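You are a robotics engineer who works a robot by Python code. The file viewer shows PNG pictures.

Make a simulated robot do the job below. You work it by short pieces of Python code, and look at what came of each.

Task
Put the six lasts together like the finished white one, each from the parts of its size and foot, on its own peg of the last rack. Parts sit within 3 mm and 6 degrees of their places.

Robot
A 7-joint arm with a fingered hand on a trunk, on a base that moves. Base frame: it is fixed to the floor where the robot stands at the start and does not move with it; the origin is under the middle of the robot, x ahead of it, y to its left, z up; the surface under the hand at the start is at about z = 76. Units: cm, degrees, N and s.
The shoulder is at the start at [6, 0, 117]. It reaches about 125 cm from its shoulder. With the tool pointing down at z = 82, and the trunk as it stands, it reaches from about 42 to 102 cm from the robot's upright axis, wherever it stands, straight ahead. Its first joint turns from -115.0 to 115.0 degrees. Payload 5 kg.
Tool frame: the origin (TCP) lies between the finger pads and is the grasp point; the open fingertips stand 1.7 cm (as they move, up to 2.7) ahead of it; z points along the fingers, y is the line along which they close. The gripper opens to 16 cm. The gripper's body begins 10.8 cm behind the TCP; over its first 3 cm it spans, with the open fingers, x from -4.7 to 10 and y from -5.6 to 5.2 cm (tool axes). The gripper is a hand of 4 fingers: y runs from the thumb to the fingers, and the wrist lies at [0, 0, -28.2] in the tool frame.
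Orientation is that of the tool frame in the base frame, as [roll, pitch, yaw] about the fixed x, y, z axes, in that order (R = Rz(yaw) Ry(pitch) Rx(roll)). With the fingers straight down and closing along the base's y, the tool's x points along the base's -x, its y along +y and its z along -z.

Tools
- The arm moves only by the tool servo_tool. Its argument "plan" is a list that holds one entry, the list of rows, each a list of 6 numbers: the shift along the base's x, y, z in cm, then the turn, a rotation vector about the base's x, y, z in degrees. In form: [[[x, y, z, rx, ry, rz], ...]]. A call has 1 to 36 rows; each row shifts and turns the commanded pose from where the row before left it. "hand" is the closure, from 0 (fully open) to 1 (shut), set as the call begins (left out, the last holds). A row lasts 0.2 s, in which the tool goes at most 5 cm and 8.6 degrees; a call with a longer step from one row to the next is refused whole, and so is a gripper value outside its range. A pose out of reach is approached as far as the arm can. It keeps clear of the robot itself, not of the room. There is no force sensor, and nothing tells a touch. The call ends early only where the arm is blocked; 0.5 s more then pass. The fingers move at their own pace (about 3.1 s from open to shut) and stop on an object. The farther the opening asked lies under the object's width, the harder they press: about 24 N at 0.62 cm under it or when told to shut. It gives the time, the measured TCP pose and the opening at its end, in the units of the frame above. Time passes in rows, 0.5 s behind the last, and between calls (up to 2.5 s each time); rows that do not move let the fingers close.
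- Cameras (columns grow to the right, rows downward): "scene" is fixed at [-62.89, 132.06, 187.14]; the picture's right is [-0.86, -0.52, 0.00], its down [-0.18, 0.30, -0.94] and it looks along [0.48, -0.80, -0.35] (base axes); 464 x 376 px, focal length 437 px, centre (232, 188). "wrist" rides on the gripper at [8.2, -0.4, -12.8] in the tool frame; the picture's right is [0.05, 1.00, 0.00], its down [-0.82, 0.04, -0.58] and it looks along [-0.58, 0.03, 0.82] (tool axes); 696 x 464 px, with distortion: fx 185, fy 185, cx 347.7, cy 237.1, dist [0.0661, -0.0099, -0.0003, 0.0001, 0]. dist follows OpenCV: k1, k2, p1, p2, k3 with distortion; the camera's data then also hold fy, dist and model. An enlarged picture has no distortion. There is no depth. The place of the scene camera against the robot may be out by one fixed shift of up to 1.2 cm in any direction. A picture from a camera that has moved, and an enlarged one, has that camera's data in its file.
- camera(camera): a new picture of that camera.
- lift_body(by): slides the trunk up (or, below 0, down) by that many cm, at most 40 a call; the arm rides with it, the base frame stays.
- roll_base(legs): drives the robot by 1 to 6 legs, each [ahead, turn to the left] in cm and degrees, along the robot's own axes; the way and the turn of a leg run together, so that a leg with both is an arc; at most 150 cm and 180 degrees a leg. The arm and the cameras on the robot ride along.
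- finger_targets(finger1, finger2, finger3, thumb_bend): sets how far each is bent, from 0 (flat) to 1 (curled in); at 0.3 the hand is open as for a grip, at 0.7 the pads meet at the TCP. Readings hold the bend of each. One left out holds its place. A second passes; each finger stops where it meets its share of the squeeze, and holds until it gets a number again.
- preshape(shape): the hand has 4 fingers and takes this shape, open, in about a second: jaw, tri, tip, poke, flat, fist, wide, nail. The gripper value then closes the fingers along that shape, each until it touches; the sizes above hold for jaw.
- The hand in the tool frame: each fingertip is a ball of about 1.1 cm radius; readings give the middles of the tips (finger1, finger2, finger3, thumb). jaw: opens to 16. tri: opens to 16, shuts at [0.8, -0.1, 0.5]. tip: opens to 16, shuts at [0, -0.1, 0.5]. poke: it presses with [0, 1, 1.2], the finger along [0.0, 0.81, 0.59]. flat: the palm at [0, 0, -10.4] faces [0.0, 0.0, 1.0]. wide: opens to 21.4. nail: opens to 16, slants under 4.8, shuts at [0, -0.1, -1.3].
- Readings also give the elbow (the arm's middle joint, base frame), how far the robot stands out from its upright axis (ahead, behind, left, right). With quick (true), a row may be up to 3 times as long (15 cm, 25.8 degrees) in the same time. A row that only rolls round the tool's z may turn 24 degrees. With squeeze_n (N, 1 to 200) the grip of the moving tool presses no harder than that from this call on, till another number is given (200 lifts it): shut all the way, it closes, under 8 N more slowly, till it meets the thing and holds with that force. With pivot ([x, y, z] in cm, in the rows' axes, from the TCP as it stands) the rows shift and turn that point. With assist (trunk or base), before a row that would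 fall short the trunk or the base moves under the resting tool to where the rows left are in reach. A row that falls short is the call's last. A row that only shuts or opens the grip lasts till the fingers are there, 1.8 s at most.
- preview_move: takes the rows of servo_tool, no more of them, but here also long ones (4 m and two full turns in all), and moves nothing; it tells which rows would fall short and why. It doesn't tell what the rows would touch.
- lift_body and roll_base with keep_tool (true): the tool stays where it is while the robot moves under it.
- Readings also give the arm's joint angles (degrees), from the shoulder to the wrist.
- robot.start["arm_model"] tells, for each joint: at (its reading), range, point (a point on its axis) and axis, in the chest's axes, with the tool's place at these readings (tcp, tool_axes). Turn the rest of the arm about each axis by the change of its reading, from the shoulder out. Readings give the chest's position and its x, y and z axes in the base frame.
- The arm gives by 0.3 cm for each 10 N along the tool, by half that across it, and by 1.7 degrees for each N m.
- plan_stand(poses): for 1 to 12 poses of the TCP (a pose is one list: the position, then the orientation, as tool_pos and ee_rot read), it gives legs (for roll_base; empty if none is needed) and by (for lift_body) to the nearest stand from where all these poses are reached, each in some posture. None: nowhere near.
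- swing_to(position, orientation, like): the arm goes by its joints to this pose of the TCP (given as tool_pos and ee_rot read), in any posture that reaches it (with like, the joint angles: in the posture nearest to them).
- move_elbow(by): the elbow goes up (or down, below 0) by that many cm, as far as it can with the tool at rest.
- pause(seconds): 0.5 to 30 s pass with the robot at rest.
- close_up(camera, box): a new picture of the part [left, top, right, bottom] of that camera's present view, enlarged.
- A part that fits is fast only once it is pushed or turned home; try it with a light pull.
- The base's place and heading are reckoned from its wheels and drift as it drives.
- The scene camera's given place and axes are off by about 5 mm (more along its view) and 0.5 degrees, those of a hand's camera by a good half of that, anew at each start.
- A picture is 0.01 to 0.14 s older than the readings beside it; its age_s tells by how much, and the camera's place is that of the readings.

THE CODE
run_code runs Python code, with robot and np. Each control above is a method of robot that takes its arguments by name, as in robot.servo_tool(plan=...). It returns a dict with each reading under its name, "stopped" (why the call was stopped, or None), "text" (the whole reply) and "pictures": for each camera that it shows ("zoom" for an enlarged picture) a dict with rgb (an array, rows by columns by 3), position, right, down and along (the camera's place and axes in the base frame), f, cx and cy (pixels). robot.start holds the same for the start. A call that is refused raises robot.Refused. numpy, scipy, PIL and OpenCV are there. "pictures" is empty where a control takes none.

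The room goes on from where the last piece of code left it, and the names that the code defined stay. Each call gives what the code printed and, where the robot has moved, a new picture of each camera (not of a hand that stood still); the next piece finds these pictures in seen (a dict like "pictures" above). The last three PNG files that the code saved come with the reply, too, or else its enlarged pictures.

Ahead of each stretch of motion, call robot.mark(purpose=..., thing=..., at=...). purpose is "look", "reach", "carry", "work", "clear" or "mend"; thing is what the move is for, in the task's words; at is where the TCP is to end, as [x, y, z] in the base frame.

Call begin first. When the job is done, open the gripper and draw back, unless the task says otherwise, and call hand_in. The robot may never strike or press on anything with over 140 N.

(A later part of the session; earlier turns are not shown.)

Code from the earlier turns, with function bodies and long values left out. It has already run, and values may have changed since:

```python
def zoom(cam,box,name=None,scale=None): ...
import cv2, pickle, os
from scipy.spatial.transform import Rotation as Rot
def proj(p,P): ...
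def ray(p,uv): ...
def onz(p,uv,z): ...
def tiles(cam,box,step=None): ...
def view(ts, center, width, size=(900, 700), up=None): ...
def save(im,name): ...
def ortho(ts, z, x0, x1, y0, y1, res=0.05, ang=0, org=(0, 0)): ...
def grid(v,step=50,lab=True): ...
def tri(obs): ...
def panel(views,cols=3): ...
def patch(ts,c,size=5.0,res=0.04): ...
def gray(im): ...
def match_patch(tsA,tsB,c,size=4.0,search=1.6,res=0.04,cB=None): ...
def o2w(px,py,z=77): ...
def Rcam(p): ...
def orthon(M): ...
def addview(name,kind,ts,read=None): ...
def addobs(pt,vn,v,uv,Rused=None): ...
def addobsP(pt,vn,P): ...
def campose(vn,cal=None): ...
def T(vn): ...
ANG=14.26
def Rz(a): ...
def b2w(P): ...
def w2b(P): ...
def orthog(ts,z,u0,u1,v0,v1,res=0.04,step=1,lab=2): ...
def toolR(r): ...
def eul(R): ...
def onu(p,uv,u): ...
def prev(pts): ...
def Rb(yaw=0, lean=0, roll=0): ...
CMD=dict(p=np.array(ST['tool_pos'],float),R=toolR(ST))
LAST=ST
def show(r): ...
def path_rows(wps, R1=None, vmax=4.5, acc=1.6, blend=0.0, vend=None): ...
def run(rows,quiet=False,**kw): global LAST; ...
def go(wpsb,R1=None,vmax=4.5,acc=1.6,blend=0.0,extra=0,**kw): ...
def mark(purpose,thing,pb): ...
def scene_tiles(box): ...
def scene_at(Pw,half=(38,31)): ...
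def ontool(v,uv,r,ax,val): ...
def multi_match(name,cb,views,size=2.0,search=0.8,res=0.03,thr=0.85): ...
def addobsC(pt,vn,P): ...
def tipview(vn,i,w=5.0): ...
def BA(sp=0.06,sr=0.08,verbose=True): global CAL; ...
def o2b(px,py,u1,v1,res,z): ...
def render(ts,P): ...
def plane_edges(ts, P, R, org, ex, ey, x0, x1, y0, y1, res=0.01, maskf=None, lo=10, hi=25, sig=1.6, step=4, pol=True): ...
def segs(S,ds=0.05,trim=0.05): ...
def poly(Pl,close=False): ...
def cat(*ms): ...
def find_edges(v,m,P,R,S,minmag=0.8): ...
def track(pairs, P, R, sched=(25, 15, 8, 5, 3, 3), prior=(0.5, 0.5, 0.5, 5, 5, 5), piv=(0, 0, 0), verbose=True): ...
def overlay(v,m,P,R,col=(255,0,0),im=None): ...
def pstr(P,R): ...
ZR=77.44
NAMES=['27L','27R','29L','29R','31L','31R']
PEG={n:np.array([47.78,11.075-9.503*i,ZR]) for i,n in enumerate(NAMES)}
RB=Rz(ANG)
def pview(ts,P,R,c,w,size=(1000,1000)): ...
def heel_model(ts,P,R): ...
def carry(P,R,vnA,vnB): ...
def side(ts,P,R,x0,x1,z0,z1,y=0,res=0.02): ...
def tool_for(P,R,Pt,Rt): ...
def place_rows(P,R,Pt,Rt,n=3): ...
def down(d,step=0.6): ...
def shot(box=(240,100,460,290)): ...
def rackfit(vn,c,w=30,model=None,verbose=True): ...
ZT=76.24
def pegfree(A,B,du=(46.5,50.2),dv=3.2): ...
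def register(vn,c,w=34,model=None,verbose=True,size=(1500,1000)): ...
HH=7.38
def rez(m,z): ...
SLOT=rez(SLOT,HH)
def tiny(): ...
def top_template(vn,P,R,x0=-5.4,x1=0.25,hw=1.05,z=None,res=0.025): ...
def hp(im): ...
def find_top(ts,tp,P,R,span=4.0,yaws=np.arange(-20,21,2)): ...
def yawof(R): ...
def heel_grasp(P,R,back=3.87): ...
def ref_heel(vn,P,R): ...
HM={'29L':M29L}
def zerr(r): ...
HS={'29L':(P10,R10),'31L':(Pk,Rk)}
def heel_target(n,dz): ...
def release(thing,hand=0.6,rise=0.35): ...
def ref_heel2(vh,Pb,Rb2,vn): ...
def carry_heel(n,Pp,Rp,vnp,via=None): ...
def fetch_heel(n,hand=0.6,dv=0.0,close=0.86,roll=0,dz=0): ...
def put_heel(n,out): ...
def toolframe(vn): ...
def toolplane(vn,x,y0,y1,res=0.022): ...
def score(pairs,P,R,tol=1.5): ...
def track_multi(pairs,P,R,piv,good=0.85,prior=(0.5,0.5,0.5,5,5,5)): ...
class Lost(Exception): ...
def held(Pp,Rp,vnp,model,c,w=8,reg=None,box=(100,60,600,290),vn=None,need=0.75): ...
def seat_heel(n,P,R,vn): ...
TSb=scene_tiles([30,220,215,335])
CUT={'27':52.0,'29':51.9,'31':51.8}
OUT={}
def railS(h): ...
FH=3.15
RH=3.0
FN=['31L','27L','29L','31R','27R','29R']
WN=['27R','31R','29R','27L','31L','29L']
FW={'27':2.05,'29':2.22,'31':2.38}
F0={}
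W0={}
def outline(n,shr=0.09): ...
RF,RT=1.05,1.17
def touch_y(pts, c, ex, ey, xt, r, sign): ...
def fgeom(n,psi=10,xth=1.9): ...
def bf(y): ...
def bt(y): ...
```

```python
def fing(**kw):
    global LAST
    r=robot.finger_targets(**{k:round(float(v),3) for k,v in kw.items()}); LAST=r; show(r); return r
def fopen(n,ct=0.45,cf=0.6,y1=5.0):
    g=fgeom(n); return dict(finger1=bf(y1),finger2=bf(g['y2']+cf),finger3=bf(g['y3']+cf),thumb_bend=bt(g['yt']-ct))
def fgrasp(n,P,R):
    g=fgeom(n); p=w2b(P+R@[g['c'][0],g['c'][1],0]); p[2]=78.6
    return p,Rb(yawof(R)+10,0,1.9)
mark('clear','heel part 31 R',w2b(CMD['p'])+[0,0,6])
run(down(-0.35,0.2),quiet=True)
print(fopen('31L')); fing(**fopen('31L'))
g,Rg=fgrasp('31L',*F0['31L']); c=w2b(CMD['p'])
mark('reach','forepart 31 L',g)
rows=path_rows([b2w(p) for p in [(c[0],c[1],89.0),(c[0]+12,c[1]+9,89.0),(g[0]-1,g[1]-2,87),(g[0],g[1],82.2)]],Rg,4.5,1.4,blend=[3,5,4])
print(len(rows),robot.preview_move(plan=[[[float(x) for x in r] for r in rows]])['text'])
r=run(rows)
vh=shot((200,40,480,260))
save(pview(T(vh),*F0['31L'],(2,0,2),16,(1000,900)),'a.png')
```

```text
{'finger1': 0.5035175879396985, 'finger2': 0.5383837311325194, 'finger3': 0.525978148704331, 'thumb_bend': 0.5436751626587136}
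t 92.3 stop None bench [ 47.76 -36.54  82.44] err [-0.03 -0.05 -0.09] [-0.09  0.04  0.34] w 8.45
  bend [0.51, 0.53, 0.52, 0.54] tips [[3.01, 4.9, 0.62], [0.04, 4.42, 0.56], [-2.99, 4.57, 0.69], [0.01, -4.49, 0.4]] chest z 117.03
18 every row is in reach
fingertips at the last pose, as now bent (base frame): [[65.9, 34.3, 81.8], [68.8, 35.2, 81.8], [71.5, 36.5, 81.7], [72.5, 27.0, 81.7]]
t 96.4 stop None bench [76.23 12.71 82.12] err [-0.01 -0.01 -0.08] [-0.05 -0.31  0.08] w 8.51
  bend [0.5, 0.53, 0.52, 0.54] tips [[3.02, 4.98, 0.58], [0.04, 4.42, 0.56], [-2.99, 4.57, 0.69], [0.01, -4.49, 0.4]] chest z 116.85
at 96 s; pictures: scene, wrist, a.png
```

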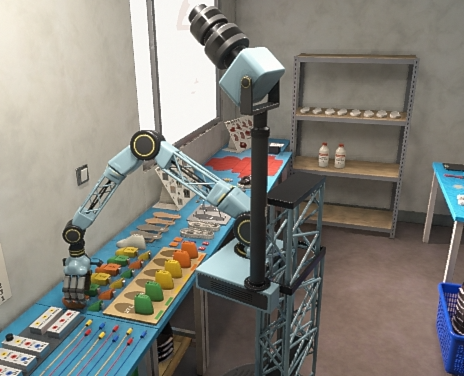

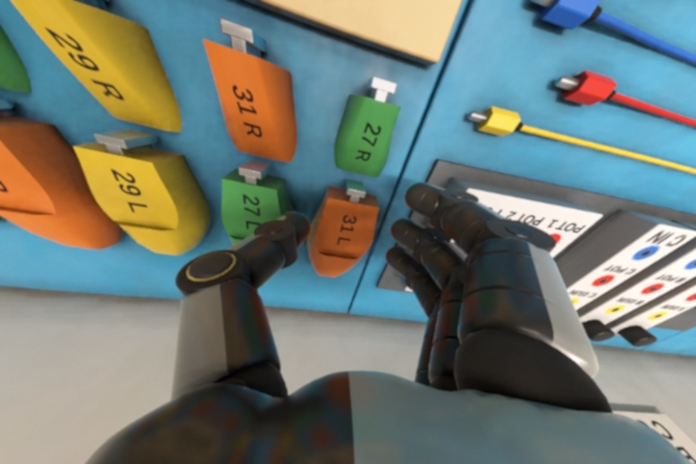

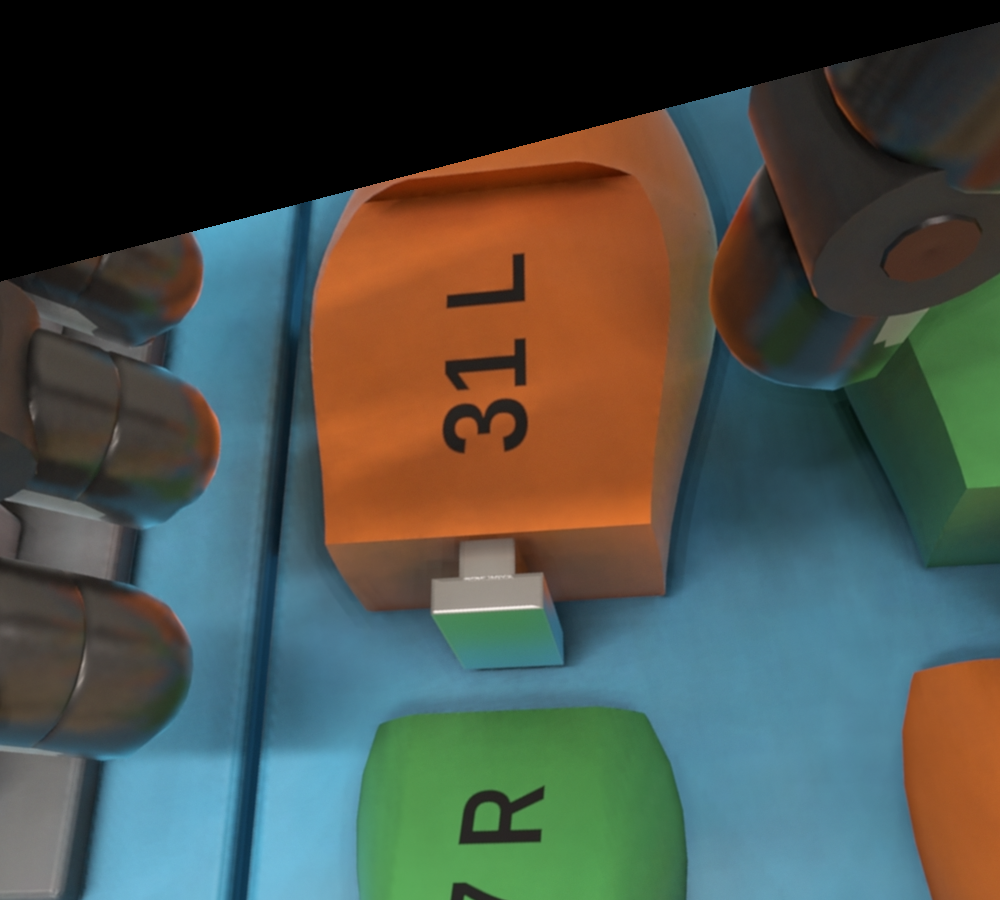

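```python
def fcad(n):
    hw=FW[n[:2]]
    return segs(railS(RH)+[((0,hw-.1,FH),(0,-hw+.1,FH)),((-1.1,.8,RH-.1),(-1.1,.8,.6)),((-1.1,-.8,RH-.1),(-1.1,-.8,.6))],0.025,0.06)
def f_ref(n,vn,P,R,sched=(20,12,8,5,3,3)):
    v=pview(T(vn),P,R,(0,0,2.5),8,(900,900)); pr=[(v,fcad(n),3)]
    P,R=track(pr,P,R,prior=(.3,.3,.08,.03,.03,2),piv=(0,0,3),sched=sched,verbose=False); print('  ref',vn,'%.2f'%score(pr,P,R),pstr(P,R)); return P,R,v
def f_model(n,vn,P,R):
    txt=plane_edges(T(vn),P,R,(0,0,FH),(1,0,0),(0,1,0),0.6,5.4,-1.1,1.1,0.01,lo=15,hi=30,step=5)
    return cat(fcad(n),txt)
Pb,Rb2,v=f_ref('31L',vh,*F0['31L']); mh=f_model('31L',vh,Pb,Rb2)
g2,Rg2=fgrasp('31L',Pb,Rb2); tp,_=toolframe(vh); print('grasp',g2,'tool by camera',w2b(tp),'cmd',w2b(CMD['p']))
r=go([g2],Rg2,vmax=1.6,acc=0.9)
vn=shot((270,150,430,310))
v=pview(T(vn),Pb,Rb2,(1.5,0,3),10); s_,Pc,Rc=track_multi([(v,mh,3)],Pb,Rb2,(1,0,3),prior=(.3,.3,.3,.05,.05,2)); print(s_,pstr(Pc,Rc))
Pc,Rc,v=f_ref('31L',vn,Pc,Rc,(5,3,3)); FM={'31L':f_model('31L',vn,Pc,Rc)}
v=pview(T(vn),Pc,Rc,(1.5,0,2),12); save(overlay(v,FM['31L'],Pc,Rc,(0,0,255)),'a.png')
```

```text
ref w41 0.94 pos [74.987, 12.823, 76.319] rpy [0.0, 0.0, 0.01]
grasp [76.24 12.75 78.6 ] tool by camera [76.18 12.7  82.25] cmd [76.24 12.73 82.2 ]
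t 97.7 stop None bench [75.99 12.7  78.64] err [-0.25 -0.05  0.04] [-0.13 -0.43  0.03] w 8.53
  bend [0.5, 0.53, 0.52, 0.54] tips [[3.02, 4.98, 0.58], [0.04, 4.42, 0.56], [-2.99, 4.57, 0.69], [0.01, -4.49, 0.4]] chest z 116.85
0.9628297362110312 pos [74.984, 12.784, 76.268] rpy [0.01, 0.01, 0.13]
  ref w42 0.94 pos [74.971, 12.776, 76.29] rpy [0.0, 0.01, 0.02]
at 98 s; pictures: scene, wrist, a.png
```

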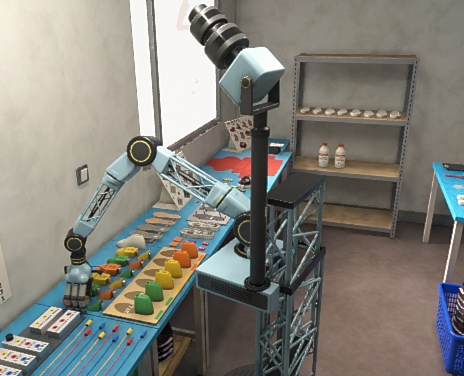

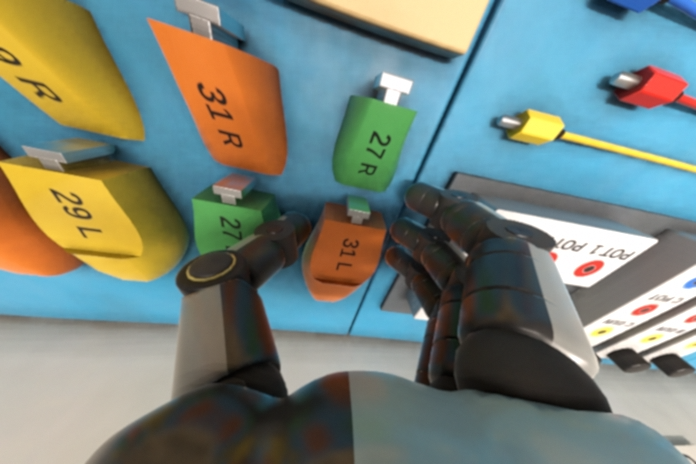

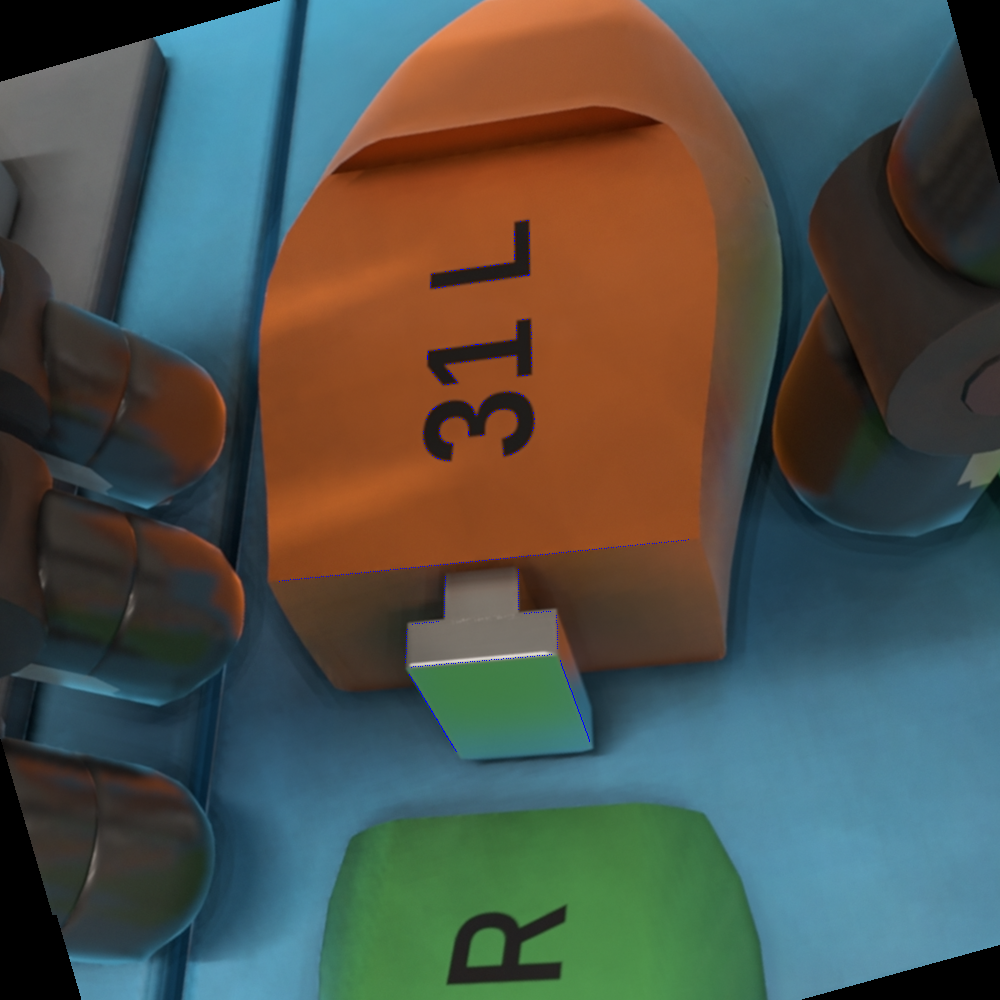

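```python
def fclose(n,over=0.9):
    g=fgeom(n); return dict(finger2=bf(g['y2']-over),finger3=bf(g['y3']-over),thumb_bend=bt(g['yt']+over))
print(fclose('31L')); fing(**fclose('31L'))
FB=(270,150,430,310)
Pk,Rk,vk,v=held(Pc,Rc,vn,FM['31L'],(1.5,0,3),10,box=FB); tiny()
```

```text
{'finger2': 0.6137606155546298, 'finger3': 0.6013550331264415, 'thumb_bend': 0.6122030814404396}
t 98.8 stop None bench [76.02 12.6  78.66] err [-0.22 -0.15  0.06] [ 0.17 -0.38 -0.17] w 7.38
  bend [0.5, 0.55, 0.55, 0.61] tips [[3.02, 4.98, 0.58], [-0.08, 4.01, 0.77], [-3.04, 4.12, 0.78], [0.01, -3.26, 0.53]] chest z 116.85
w43 match 0.97 pos [75.001, 13.097, 76.301] rpy [-1.08, -0.43, -1.02]  (if fixed in hand: pos [75.024, 12.677, 76.329] rpy [0.16, -0.02, -0.12] )
at 99 s; pictures: scene, wrist, t.png
```

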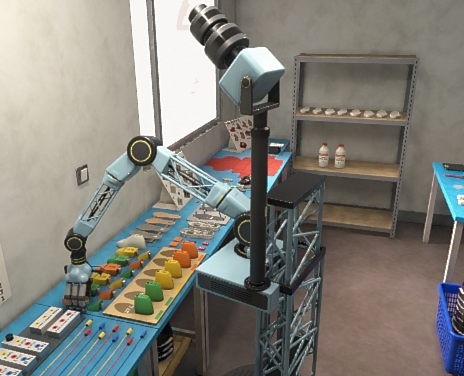

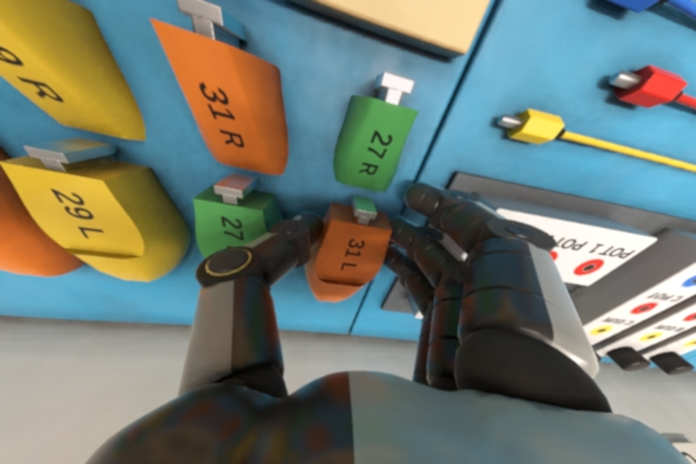

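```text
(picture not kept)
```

```python
ZH=77.595
def heel_now(n,vn,verbose=True):
    P,R=HS[n]; P=P.copy(); P[2]=ZH; R=RB@Rz(yawof(R))
    m=HM[n]; v=pview(T(vn),P,R,(-3,0,HH),8)
    s,Pn,Rn=track_multi([(v,m,3)],P,R,(-3,0,HH),good=0.68,prior=(.2,.2,.05,.15,.15,2))
    if verbose: print('  heel',n,'match %.2f'%s,pstr(Pn,Rn))
    if s<0.55: save(overlay(v,m,Pn,Rn),'a.png'); raise Lost('heel')
    return Pn,Rn
GAP=0.05
def slot_target(Ph,Rh,z,yaw=None):
    Rt=RB@Rz(yawof(Rh) if yaw is None else yaw); top=Ph+Rh@[0,0,HH]; P=top+Rt@[GAP,0,0]; P[2]=z; return P,Rt
WB=(130,40,560,310)
def carry_part(n,thing,model,Pk,Rk,vk,c0,zlift=86.5):
    Pt,Rt=slot_target(*HS[n],ZH+HH+0.75,0); p1,R1=tool_for(Pk,Rk,Pt,Rt); e=w2b(p1); c=w2b(CMD['p'])
    mark('carry',thing,e-[0,0,8.2 if 'fore' in thing else 5.1])
    rows=path_rows([b2w(p) for p in [(c[0],c[1],zlift),(e[0]+6,e[1]+(c[1]-e[1])*0.12,e[2]+0.6),e]],R1,4.5,1.2,blend=[3,4])
    r=run(rows+[[0]*6])
    P,R,vn,v=held(Pk,Rk,vk,model,c0,10,reg=[52,PEG[n][1],ZR],box=WB)
    Ph,Rh=heel_now(n,vn); HS[n]=(Ph,Rh)
    Pt,Rt=slot_target(Ph,Rh,P[2]); print('  rail off slot',w2b(P+R@[-.85,0,0]-Pt-Rt@[-.85,0,0]))
    return P,R,vn
Pk,Rk,vk=carry_part('31L','forepart 31 L to its heel',FM['31L'],Pk,Rk,vk,(1.5,0,3))
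def both(n,vn,P,R,model,name='a.png'):
    v=pview(T(vn),P,R,(-1,0,1),12,(800,800)); im=overlay(v,model,P,R,(0,0,255)); im=overlay(v,HM[n],*HS[n],(0,0,255),im)
    c=P+R@[0,0,0]; ts=scene_at(c,(38,31)); vs=view(ts,c,14,(800,800),up=[0,0,1]); im2=overlay(vs,model,P,R,(0,0,255)); im2=overlay(vs,SLOT,*HS[n],(0,0,255),im2)
    save(np.hstack([im,im2]),name)
both('31L',vk,Pk,Rk,FM['31L'])
```

```text
t 102.4 stop None bench [ 52.8  -27.33  87.98] err [-0.25  0.01 -0.03] [-0.33 -0.08  0.11] w 7.23
  bend [0.5, 0.54, 0.54, 0.61] tips [[3.02, 4.98, 0.58], [0.02, 4.14, 0.81], [-2.98, 4.26, 0.78], [-0.01, -3.1, 0.31]] chest z 116.97
w44 match 0.97 pos [51.536, -26.726, 85.647] rpy [-1.96, 1.04, 0.28]  (if fixed in hand: pos [51.545, -26.857, 85.643] rpy [-0.36, 0.37, 0.32] )
  heel 31L match 0.83 pos [51.749, -26.991, 77.648] rpy [-0.02, -0.07, -0.24]
  rail off slot [-0.25  0.26  0.02]
at 102 s; pictures: scene, wrist, a.png
```

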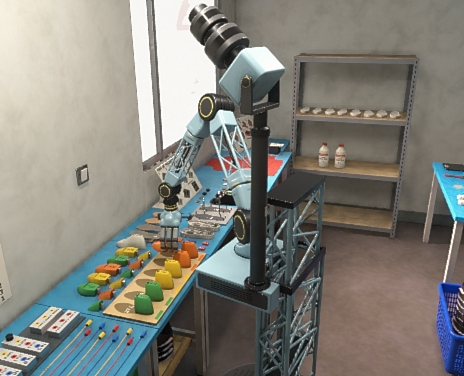

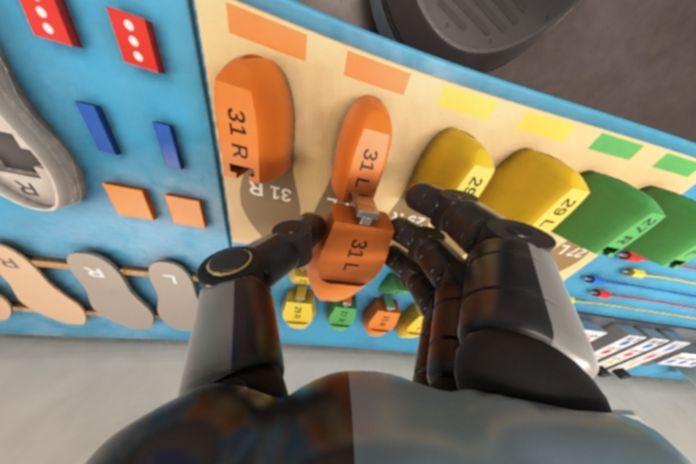

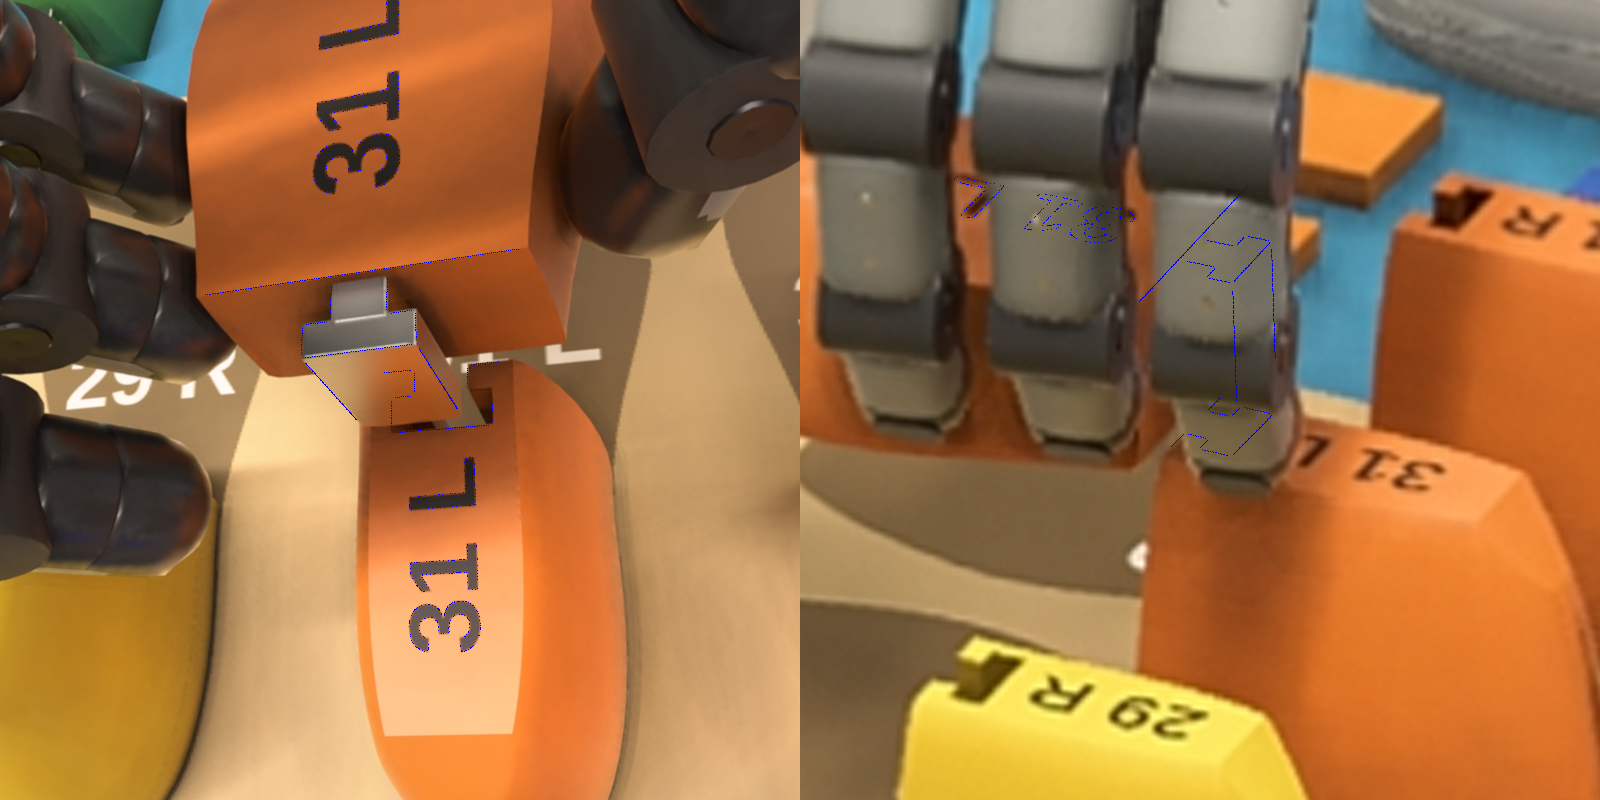

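```python
def rail_err(n,P,R):
    Pt,Rt=slot_target(*HS[n],P[2]); return w2b(P+R@[-.85,0,0]-Pt-Rt@[-.85,0,0])
def align(n,model,P,R,vn,c0,dz=0.25,lead=0.08,yaw=None):
    Ph,Rh=HS[n]; Pt,Rt=slot_target(Ph,Rh,Ph[2]+HH+dz,yaw); Pt=Pt+Rt@[lead,0,0]
    r=run(place_rows(P,R,Pt,Rt,2)+[[0]*6])
    P,R,vn,v=held(P,R,vn,model,c0,10,reg=[52,PEG[n][1],ZR],box=WB)
    HS[n]=heel_now(n,vn); print('  rail off slot',rail_err(n,P,R),'above top %.2f'%(P[2]-HS[n][0][2]-HH))
    return P,R,vn
Pk,Rk,vk=align('31L',FM['31L'],Pk,Rk,vk,(1.5,0,3),yaw=0)
both('31L',vk,Pk,Rk,FM['31L'])
```

```text
shift [ 0.29 -0.35 -0.36] turn [ 1.97 -1.03 -0.29]
t 103.4 stop None bench [ 53.26 -27.65  87.56] err [-0.07  0.03 -0.08] [-0.1  -0.45  0.11] w 7.23
  bend [0.5, 0.54, 0.54, 0.61] tips [[3.02, 4.98, 0.58], [0.02, 4.14, 0.81], [-2.98, 4.26, 0.78], [-0.01, -3.1, 0.31]] chest z 116.97
w45 match 0.97 pos [52.021, -26.95, 85.337] rpy [0.14, -0.19, -0.06]  (if fixed in hand: pos [52.023, -26.949, 85.334] rpy [0.17, -0.24, -0.06] )
  heel 31L match 0.77 pos [51.734, -26.988, 77.627] rpy [-0.01, -0.05, -0.21]
  rail off slot [ 0.24  0.03 -0.  ] above top 0.33
at 103 s; pictures: scene, wrist, a.png
```

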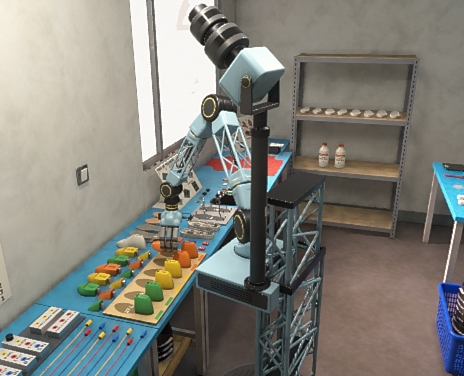

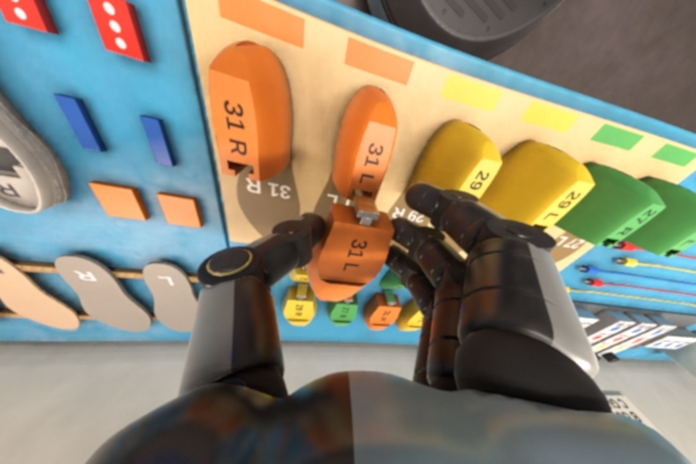

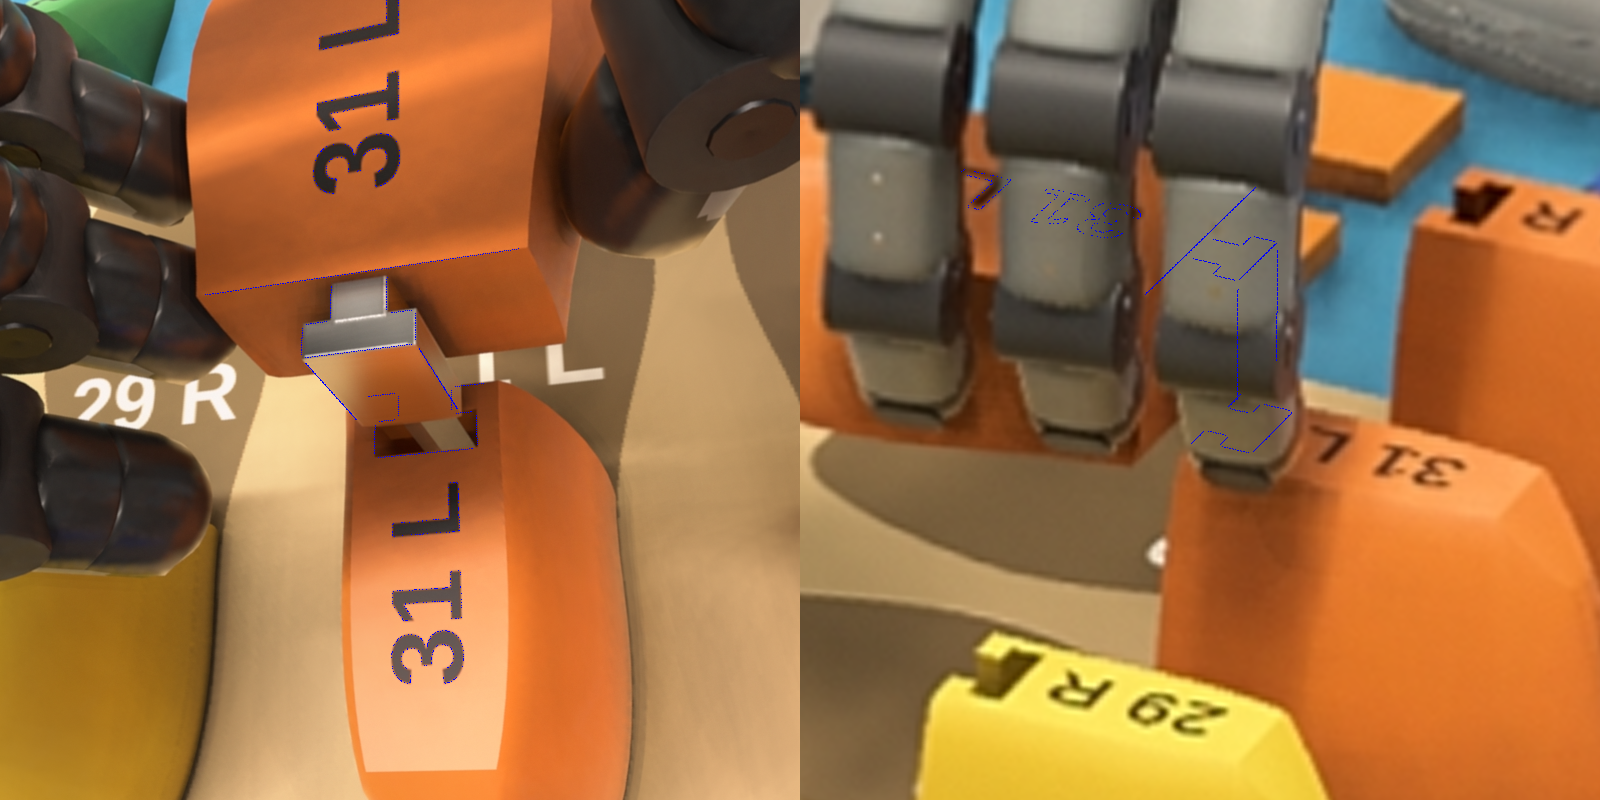

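```python
def remeasure(n,model,P,R,vn,c0,heel=True):
    P,R,vn,v=held(P,R,vn,model,c0,10,reg=[52,PEG[n][1],ZR],box=WB)
    if heel: HS[n]=heel_now(n,vn)
    print('  rail off slot',rail_err(n,P,R),'above top %.2f'%(P[2]-HS[n][0][2]-HH))
    return P,R,vn
rows=[list(b2w([-0.1,-0.02,-0.2]))+[0,0,0]]+down(0.6,0.2)
r=run(rows)
Pk,Rk,vk=remeasure('31L',FM['31L'],Pk,Rk,vk,(1.5,0,3)); tiny()
```

```text
t 104.6 stop None bench [ 53.14 -27.64  86.84] err [-0.09  0.07 -0.  ] [-0.1  -0.45  0.11] w 7.23
  bend [0.5, 0.54, 0.54, 0.61] tips [[3.02, 4.98, 0.58], [0.02, 4.14, 0.81], [-2.98, 4.26, 0.78], [-0.01, -3.1, 0.31]] chest z 116.97
w46 match 0.96 pos [51.874, -26.942, 84.586] rpy [0.18, -0.06, -0.05]  (if fixed in hand: pos [51.888, -26.935, 84.57] rpy [0.18, -0.15, -0.09] )
  heel 31L match 0.83 pos [51.735, -27.002, 77.665] rpy [-0.02, -0.09, -0.19]
  rail off slot [ 0.1   0.06 -0.  ] above top -0.46
at 105 s; pictures: scene, wrist, t.png
```

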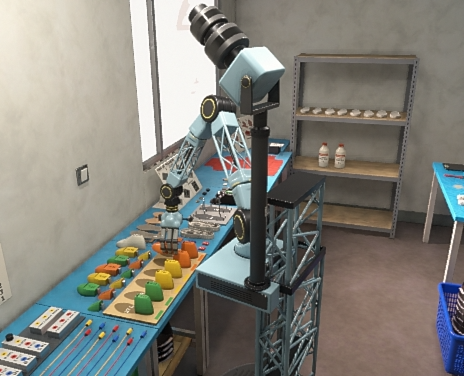

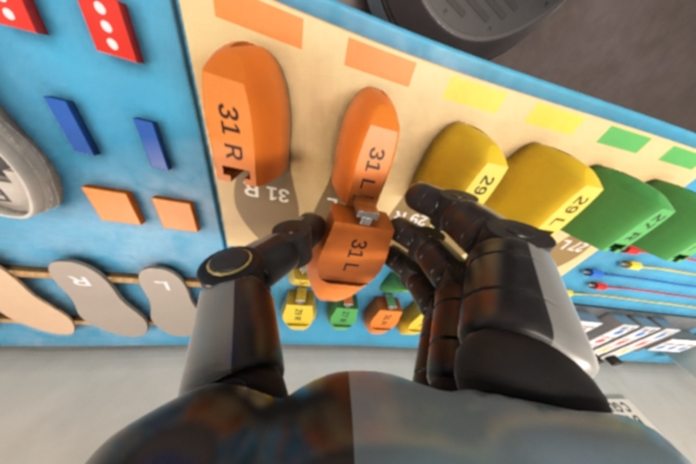

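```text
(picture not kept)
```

```python
z0=zerr(LAST)
r=run([list(b2w([-0.07,-0.04,-0.4]))+[0,0,0]]+down(2.6,0.65))
Pk,Rk,vk=remeasure('31L',FM['31L'],Pk,Rk,vk,(1.5,0,3))
if zerr(r)-z0<0.25:
    r=run(down(Pk[2]-77.5+0.15,0.8))
    Pk,Rk,vk=remeasure('31L',FM['31L'],Pk,Rk,vk,(1.5,0,3))
both('31L',vk,Pk,Rk,FM['31L'])
```

```text
t 106.0 stop None bench [ 53.11 -27.73  83.94] err [-0.05  0.02  0.1 ] [-0.1  -0.45  0.11] w 7.22
  bend [0.5, 0.54, 0.54, 0.61] tips [[3.02, 4.98, 0.58], [0.02, 4.14, 0.81], [-2.98, 4.26, 0.78], [-0.01, -3.1, 0.31]] chest z 116.97
w47 match 0.63 pos [51.934, -26.987, 81.539] rpy [-0.0, -0.25, -0.09]  (if fixed in hand: pos [51.89, -26.997, 81.588] rpy [0.16, -0.02, -0.03] )
Traceback (most recent call last):
  File "code63", line 4, in <module>
    Pk,Rk,vk=remeasure('31L',FM['31L'],Pk,Rk,vk,(1.5,0,3))
             ~~~~~~~~~^^^^^^^^^^^^^^^^^^^^^^^^^^^^^^^^^^^^
  File "code62", line 3, in remeasure
    P,R,vn,v=held(P,R,vn,model,c0,10,reg=[52,PEG[n][1],ZR],box=WB)
             ~~~~^^^^^^^^^^^^^^^^^^^^^^^^^^^^^^^^^^^^^^^^^^^^^^^^^
  File "code51", line 22, in held
    if s<need: save(overlay(v,model,Pn,Rn),'a.png'); raise Lost(vn)
                                                     ^^^^^^^^^^^^^^
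Lost: w47
at 106 s; pictures: scene, wrist, a.png
```

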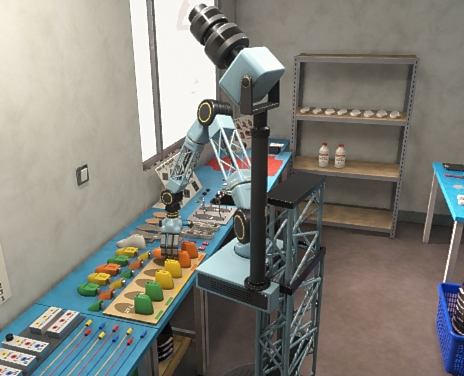

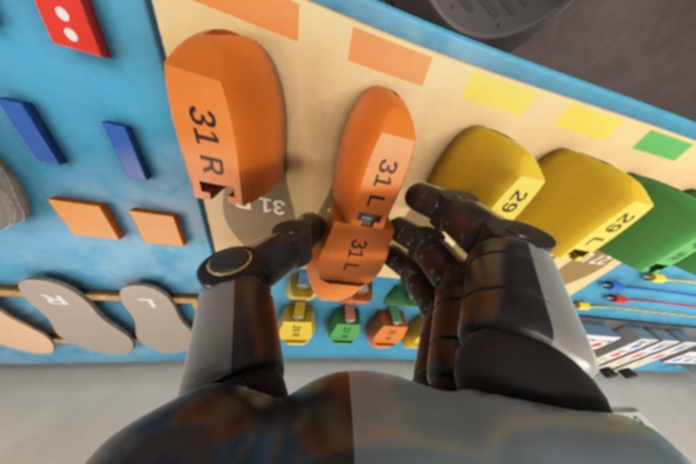

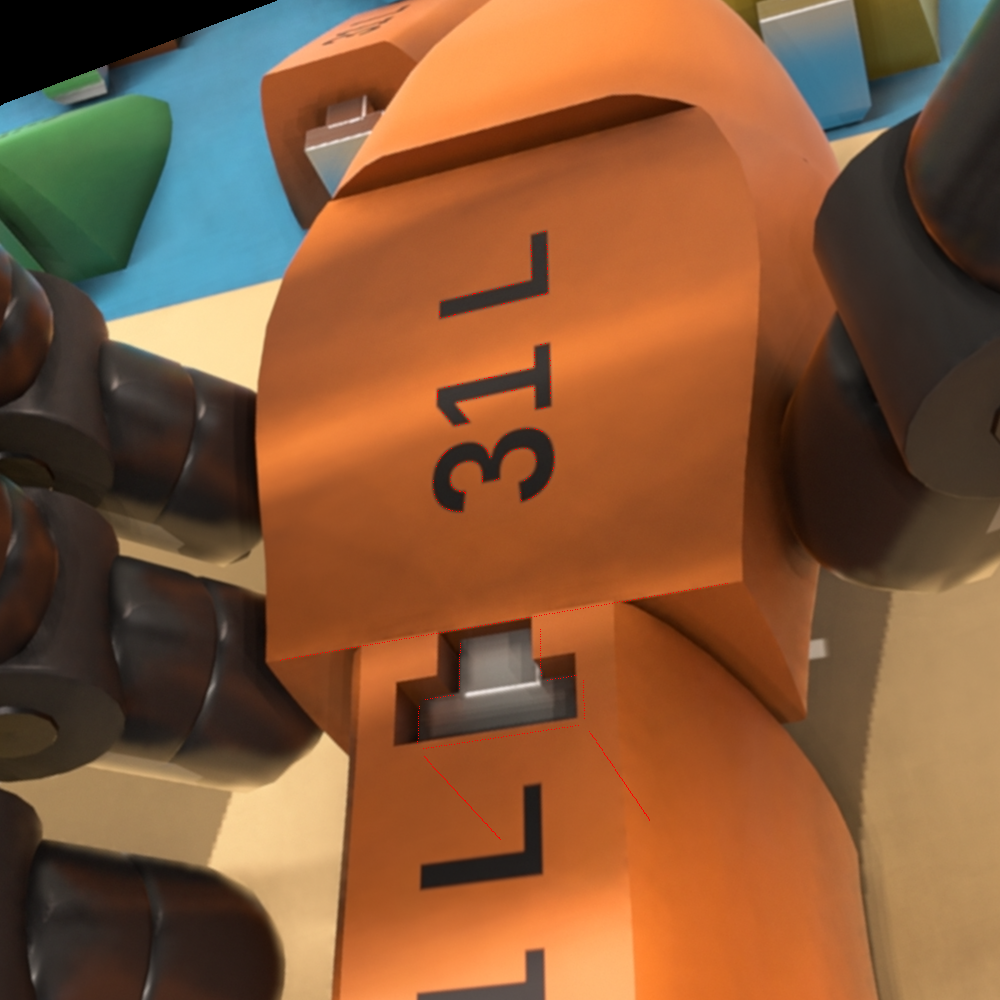

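```python
Pk,Rk=carry(Pk,Rk,vk,'w47'); vk='w47'
r=run(down(3.4,0.85)+down(Pk[2]-3.4-77.3,0.45))
vn=shot(WB); register(vn,[52,PEG['31L'][1],ZR],verbose=False); Pp,Rp=carry(Pk,Rk,vk,vn); print('if fixed',pstr(Pp,Rp))
try: HS['31L']=heel_now('31L',vn)
except Lost: pass
v=pview(T(vn),Pp,Rp,(2,0,3),14,(800,800)); im=overlay(v,FM['31L'],Pp,Rp,(0,0,255))
c=Pp+Rp@[2,0,2]; ts=scene_at(c,(38,31)); vs=view(ts,c,22,(800,800),up=[0,0,1]); save(np.hstack([im,vs['rgb']]),'a.png')
```

```text
t 107.5 stop None bench [ 52.96 -27.64  79.91] err [-0.2   0.11  0.35] [-0.2  -0.47  0.01] w 7.22
  bend [0.5, 0.54, 0.54, 0.61] tips [[3.02, 4.98, 0.58], [0.02, 4.14, 0.81], [-2.98, 4.26, 0.78], [-0.01, -3.1, 0.31]] chest z 117.06
if fixed pos [51.896, -26.939, 77.632] rpy [0.27, -0.26, -0.02]
  heel 31L match 0.99 pos [51.734, -27.006, 77.618] rpy [-0.04, -0.04, -0.39]
at 107 s; pictures: scene, wrist, a.png
```

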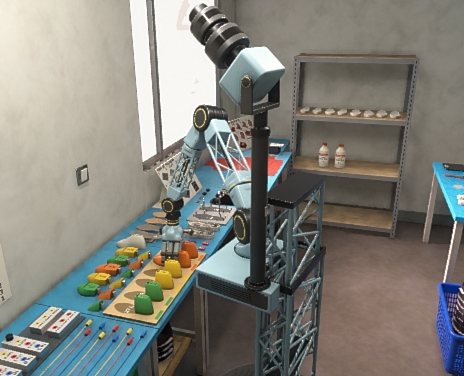

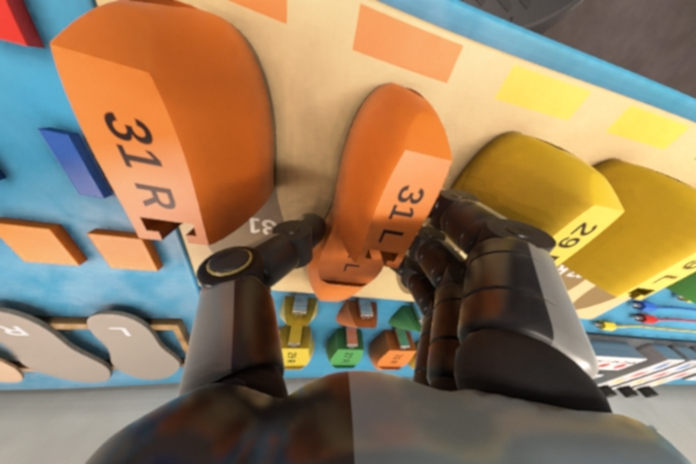

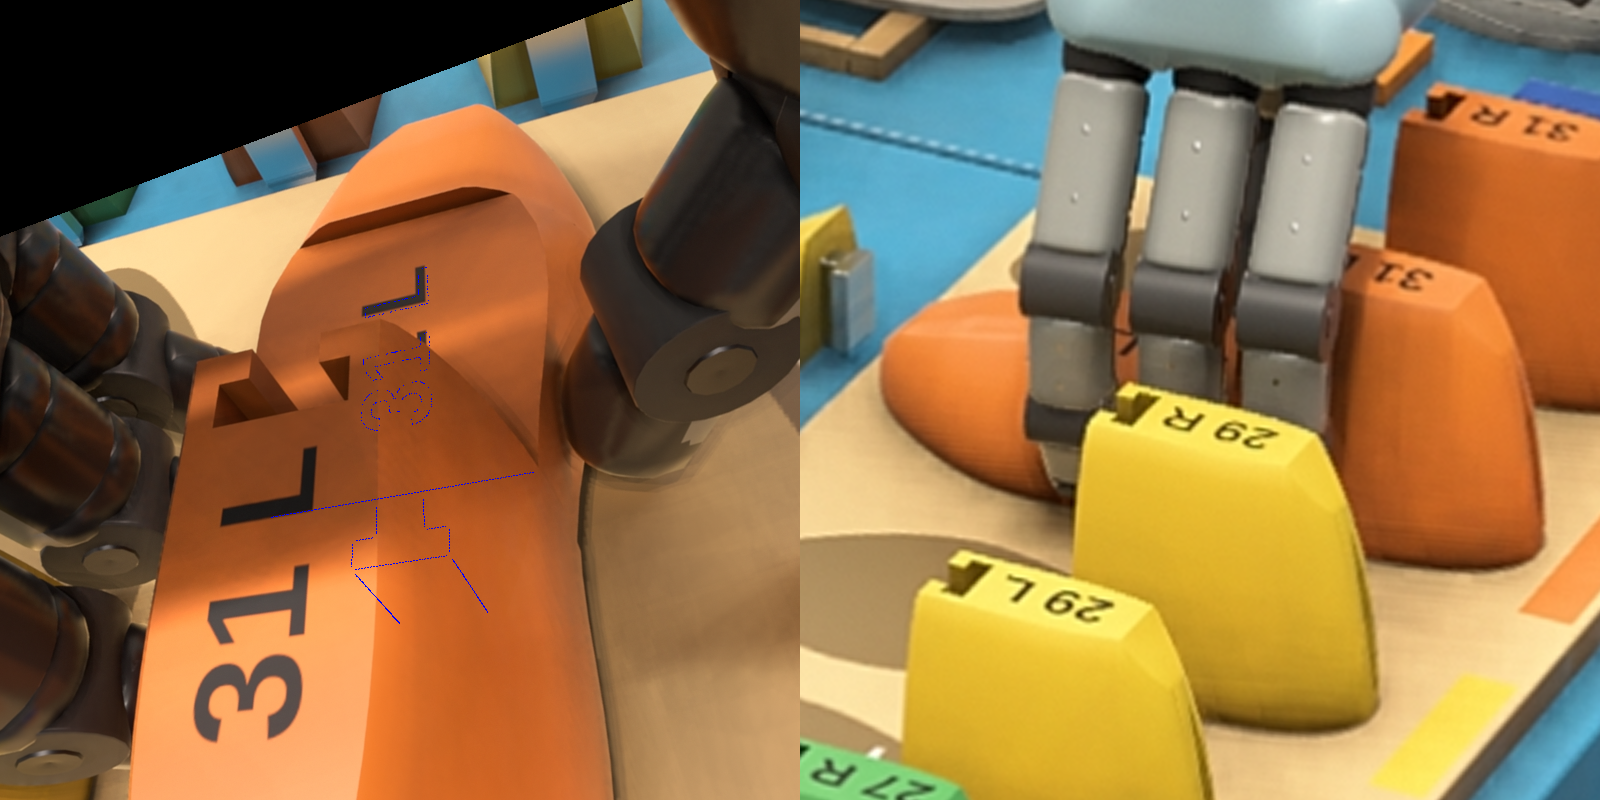

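```python
FS={'31L':(Pp,Rp)}
YT0=-3.75
def fg2(n):
    g=dict(fgeom(n)); d=YT0-g['yt']; g['c']=g['c']-d*g['ey']
    for k in('y2','y3','yt'): g[k]=g[k]+d
    return g
def fgrasp(n,P,R):
    g=fg2(n); p=w2b(P+R@[g['c'][0]+0.08,g['c'][1],0]); p[2]=78.6
    return p,Rb(yawof(R)+10,0,1.9)
def fclose(n):
    g=fg2(n); return dict(finger2=bf(g['y2']-0.9),finger3=bf(g['y3']-0.9),thumb_bend=bt(g['yt']+0.25))
def frelease(thing,nxt,rise=0.3):
    mark('clear',thing,w2b(CMD['p'])+[0,0,8])
    run(down(-rise,0.3),quiet=True); t=LAST['fingertips']; g=fg2(nxt)
    fing(finger1=bf(5.0),finger2=bf(max(t[1][1]+0.6,g['y2']+0.6)),finger3=bf(max(t[2][1]+0.6,g['y3']+0.6)),thumb_bend=bt(YT0-ct_open.get(nxt,0.45)))
ct_open={'29L':0.36}
def fetch_fore(n):
    P,R=F0[n]; g,Rg=fgrasp(n,P,R); c=w2b(CMD['p'])
    mark('reach','forepart %s %s'%(n[:2],n[2]),g)
    up=path_rows([b2w([c[0],c[1],84.0])],None,2.5,1.2)
    rows=path_rows([b2w(p) for p in [(c[0],c[1],88.3),(g[0]-1.5,g[1]+(c[1]-g[1])*0.08,87),(g[0],g[1],82.2)]],None,4.5,1.3,blend=[2.5,4])
    rv=Rot.from_matrix(Rg@CMD['R'].T).as_rotvec(degrees=True); k0=4
    for i in range(k0,len(rows)): rows[i][3:]=list(rv/(len(rows)-k0))
    r=run(rows)
    vh=shot((270,140,430,290))
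    v=pview(T(vh),P,R,(0,0,2.5),8,(900,900)); s,Pb,Rb2=track_multi([(v,fcad(n),3)],P,R,(0,0,3),prior=(.3,.3,.08,.03,.03,2)); print('  hover %.2f'%s,pstr(Pb,Rb2))
    if s<0.75: save(overlay(v,fcad(n),Pb,Rb2),'a.png'); raise Lost(vh)
    mh=f_model(n,vh,Pb,Rb2); g2,Rg2=fgrasp(n,Pb,Rb2)
    e=w2b(toolframe(vh)[0]-CMD['p']); print('  tool by camera - cmd',e); g2[1]-=e[1]
    if np.linalg.norm((g2-g)[:2])>0.4: F0[n]=(Pb,Rb2); raise Lost('moved')
    r=go([g2],Rg2,vmax=1.6,acc=0.9)
    if zerr(r)>0.3: raise Lost('blocked')
    vn=shot(FB)
    v=pview(T(vn),Pb,Rb2,(1.5,0,3),10); s_,Pc,Rc=track_multi([(v,mh,3)],Pb,Rb2,(1,0,3),prior=(.3,.3,.3,.05,.05,2))
    if s_<0.75: raise Lost(vn)
    Pc,Rc,v=f_ref(n,vn,Pc,Rc,(5,3,3)); FM[n]=f_model(n,vn,Pc,Rc)
    fing(**fclose(n))
    return held(Pc,Rc,vn,FM[n],(1.5,0,3),10,box=FB)[:3]
frelease('forepart 31 L','27L')
Pk,Rk,vk=fetch_fore('27L')
ts=scene_at(b2w([54,-27,80]),(38,31)); save(view(ts,b2w([54,-27,80]),22,(800,600),up=[0,0,1]),'a.png')
```

```text
t 109.0 stop None bench [ 52.98 -27.64  79.88] err [-0.18  0.1   0.02] [-0.1  -0.45 -0.09] w 8.35
  bend [0.5, 0.51, 0.51, 0.54] tips [[3.02, 4.98, 0.58], [-0.06, 4.9, 0.61], [-2.94, 4.88, 0.63], [0.06, -4.4, 0.39]] chest z 116.97
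t 112.5 stop None bench [76.6   4.35 82.13] err [ 0.09  0.19 -0.07] [-0.05 -0.31  0.3 ] w 8.37
  bend [0.5, 0.51, 0.51, 0.54] tips [[3.02, 4.98, 0.58], [-0.06, 4.9, 0.61], [-2.94, 4.88, 0.63], [-0.01, -4.24, 0.46]] chest z 116.96
  hover 0.94 pos [75.064, 3.992, 76.257] rpy [0.0, 0.0, 0.22]
  tool by camera - cmd [-0.12  0.05 -0.03]
t 113.8 stop None bench [76.29  4.01 78.58] err [-0.09  0.02 -0.02] [-0.05 -0.31  0.02] w 8.29
  bend [0.5, 0.51, 0.51, 0.55] tips [[3.02, 4.98, 0.58], [-0.06, 4.9, 0.61], [-2.94, 4.88, 0.63], [-0.01, -4.24, 0.46]] chest z 116.96
  ref w50 0.95 pos [75.159, 3.961, 76.268] rpy [0.01, -0.0, 0.2]
t 115.1 stop None bench [76.31  4.04 78.6 ] err [-0.07  0.05  0.  ] [ 0.04 -0.2   0.02] w 8.04
  bend [0.5, 0.61, 0.6, 0.56] tips [[3.02, 4.98, 0.58], [-0.08, 2.89, 0.77], [-3.07, 2.93, 0.66], [0.06, -4.01, 0.39]] chest z 116.96
w51 match 0.96 pos [75.261, 3.597, 76.297] rpy [-0.05, 0.02, -0.43]  (if fixed in hand: pos [75.182, 4.107, 76.309] rpy [0.12, 0.02, 0.21] )
at 115 s; pictures: scene, wrist, a.png
```

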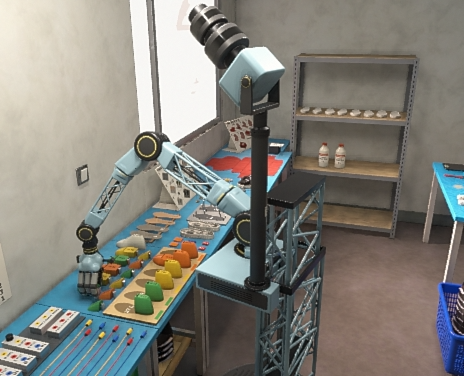

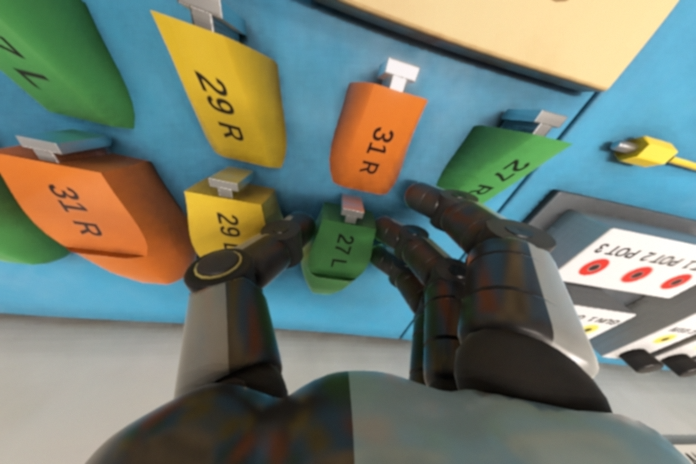

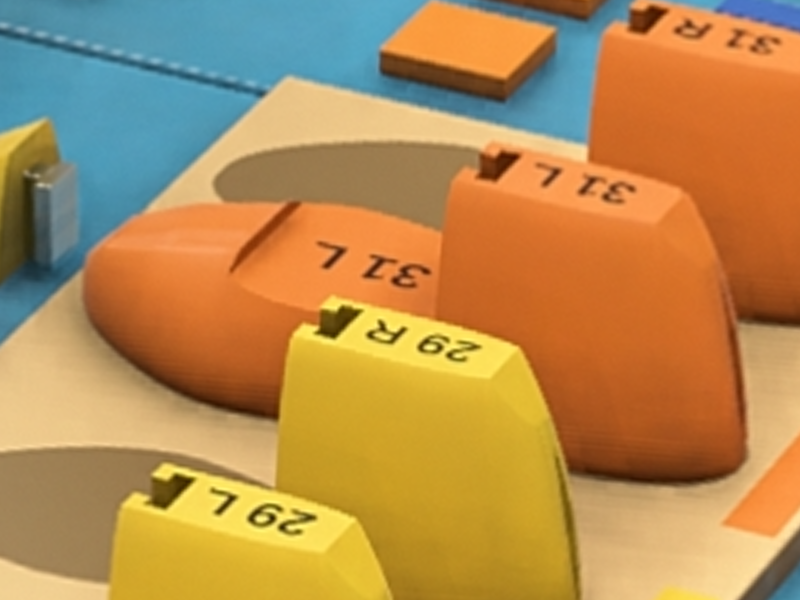

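```python
Pk,Rk,vk,v=held(Pk,Rk,vk,FM['27L'],(1.5,0,3),10,box=FB)
mark('carry','forepart 27 L to its heel',(53.3,10.8,79.9))
r=run(down(-1.2,0.6))
Pk,Rk,vk,v=held(Pk,Rk,vk,FM['27L'],(1.5,0,3),10,box=FB); tiny()
```

```text
w52 match 0.96 pos [75.261, 3.597, 76.296] rpy [-0.05, 0.02, -0.43]  (if fixed in hand: pos [75.261, 3.597, 76.297] rpy [-0.05, 0.02, -0.43] )
t 116.0 stop None bench [76.35  3.98 79.79] err [-0.02 -0.02 -0.01] [-0.08 -0.12  0.02] w 7.91
  bend [0.5, 0.6, 0.6, 0.58] tips [[3.02, 4.98, 0.58], [0.05, 2.94, 0.88], [-3.1, 2.98, 0.79], [-0.05, -3.93, 0.55]] chest z 116.95
w53 match 0.96 pos [75.122, 3.666, 77.571] rpy [-0.93, 4.26, -0.58]  (if fixed in hand: pos [75.257, 3.585, 77.529] rpy [-0.09, 0.07, -0.42] )
at 116 s; pictures: scene, wrist, t.png
```

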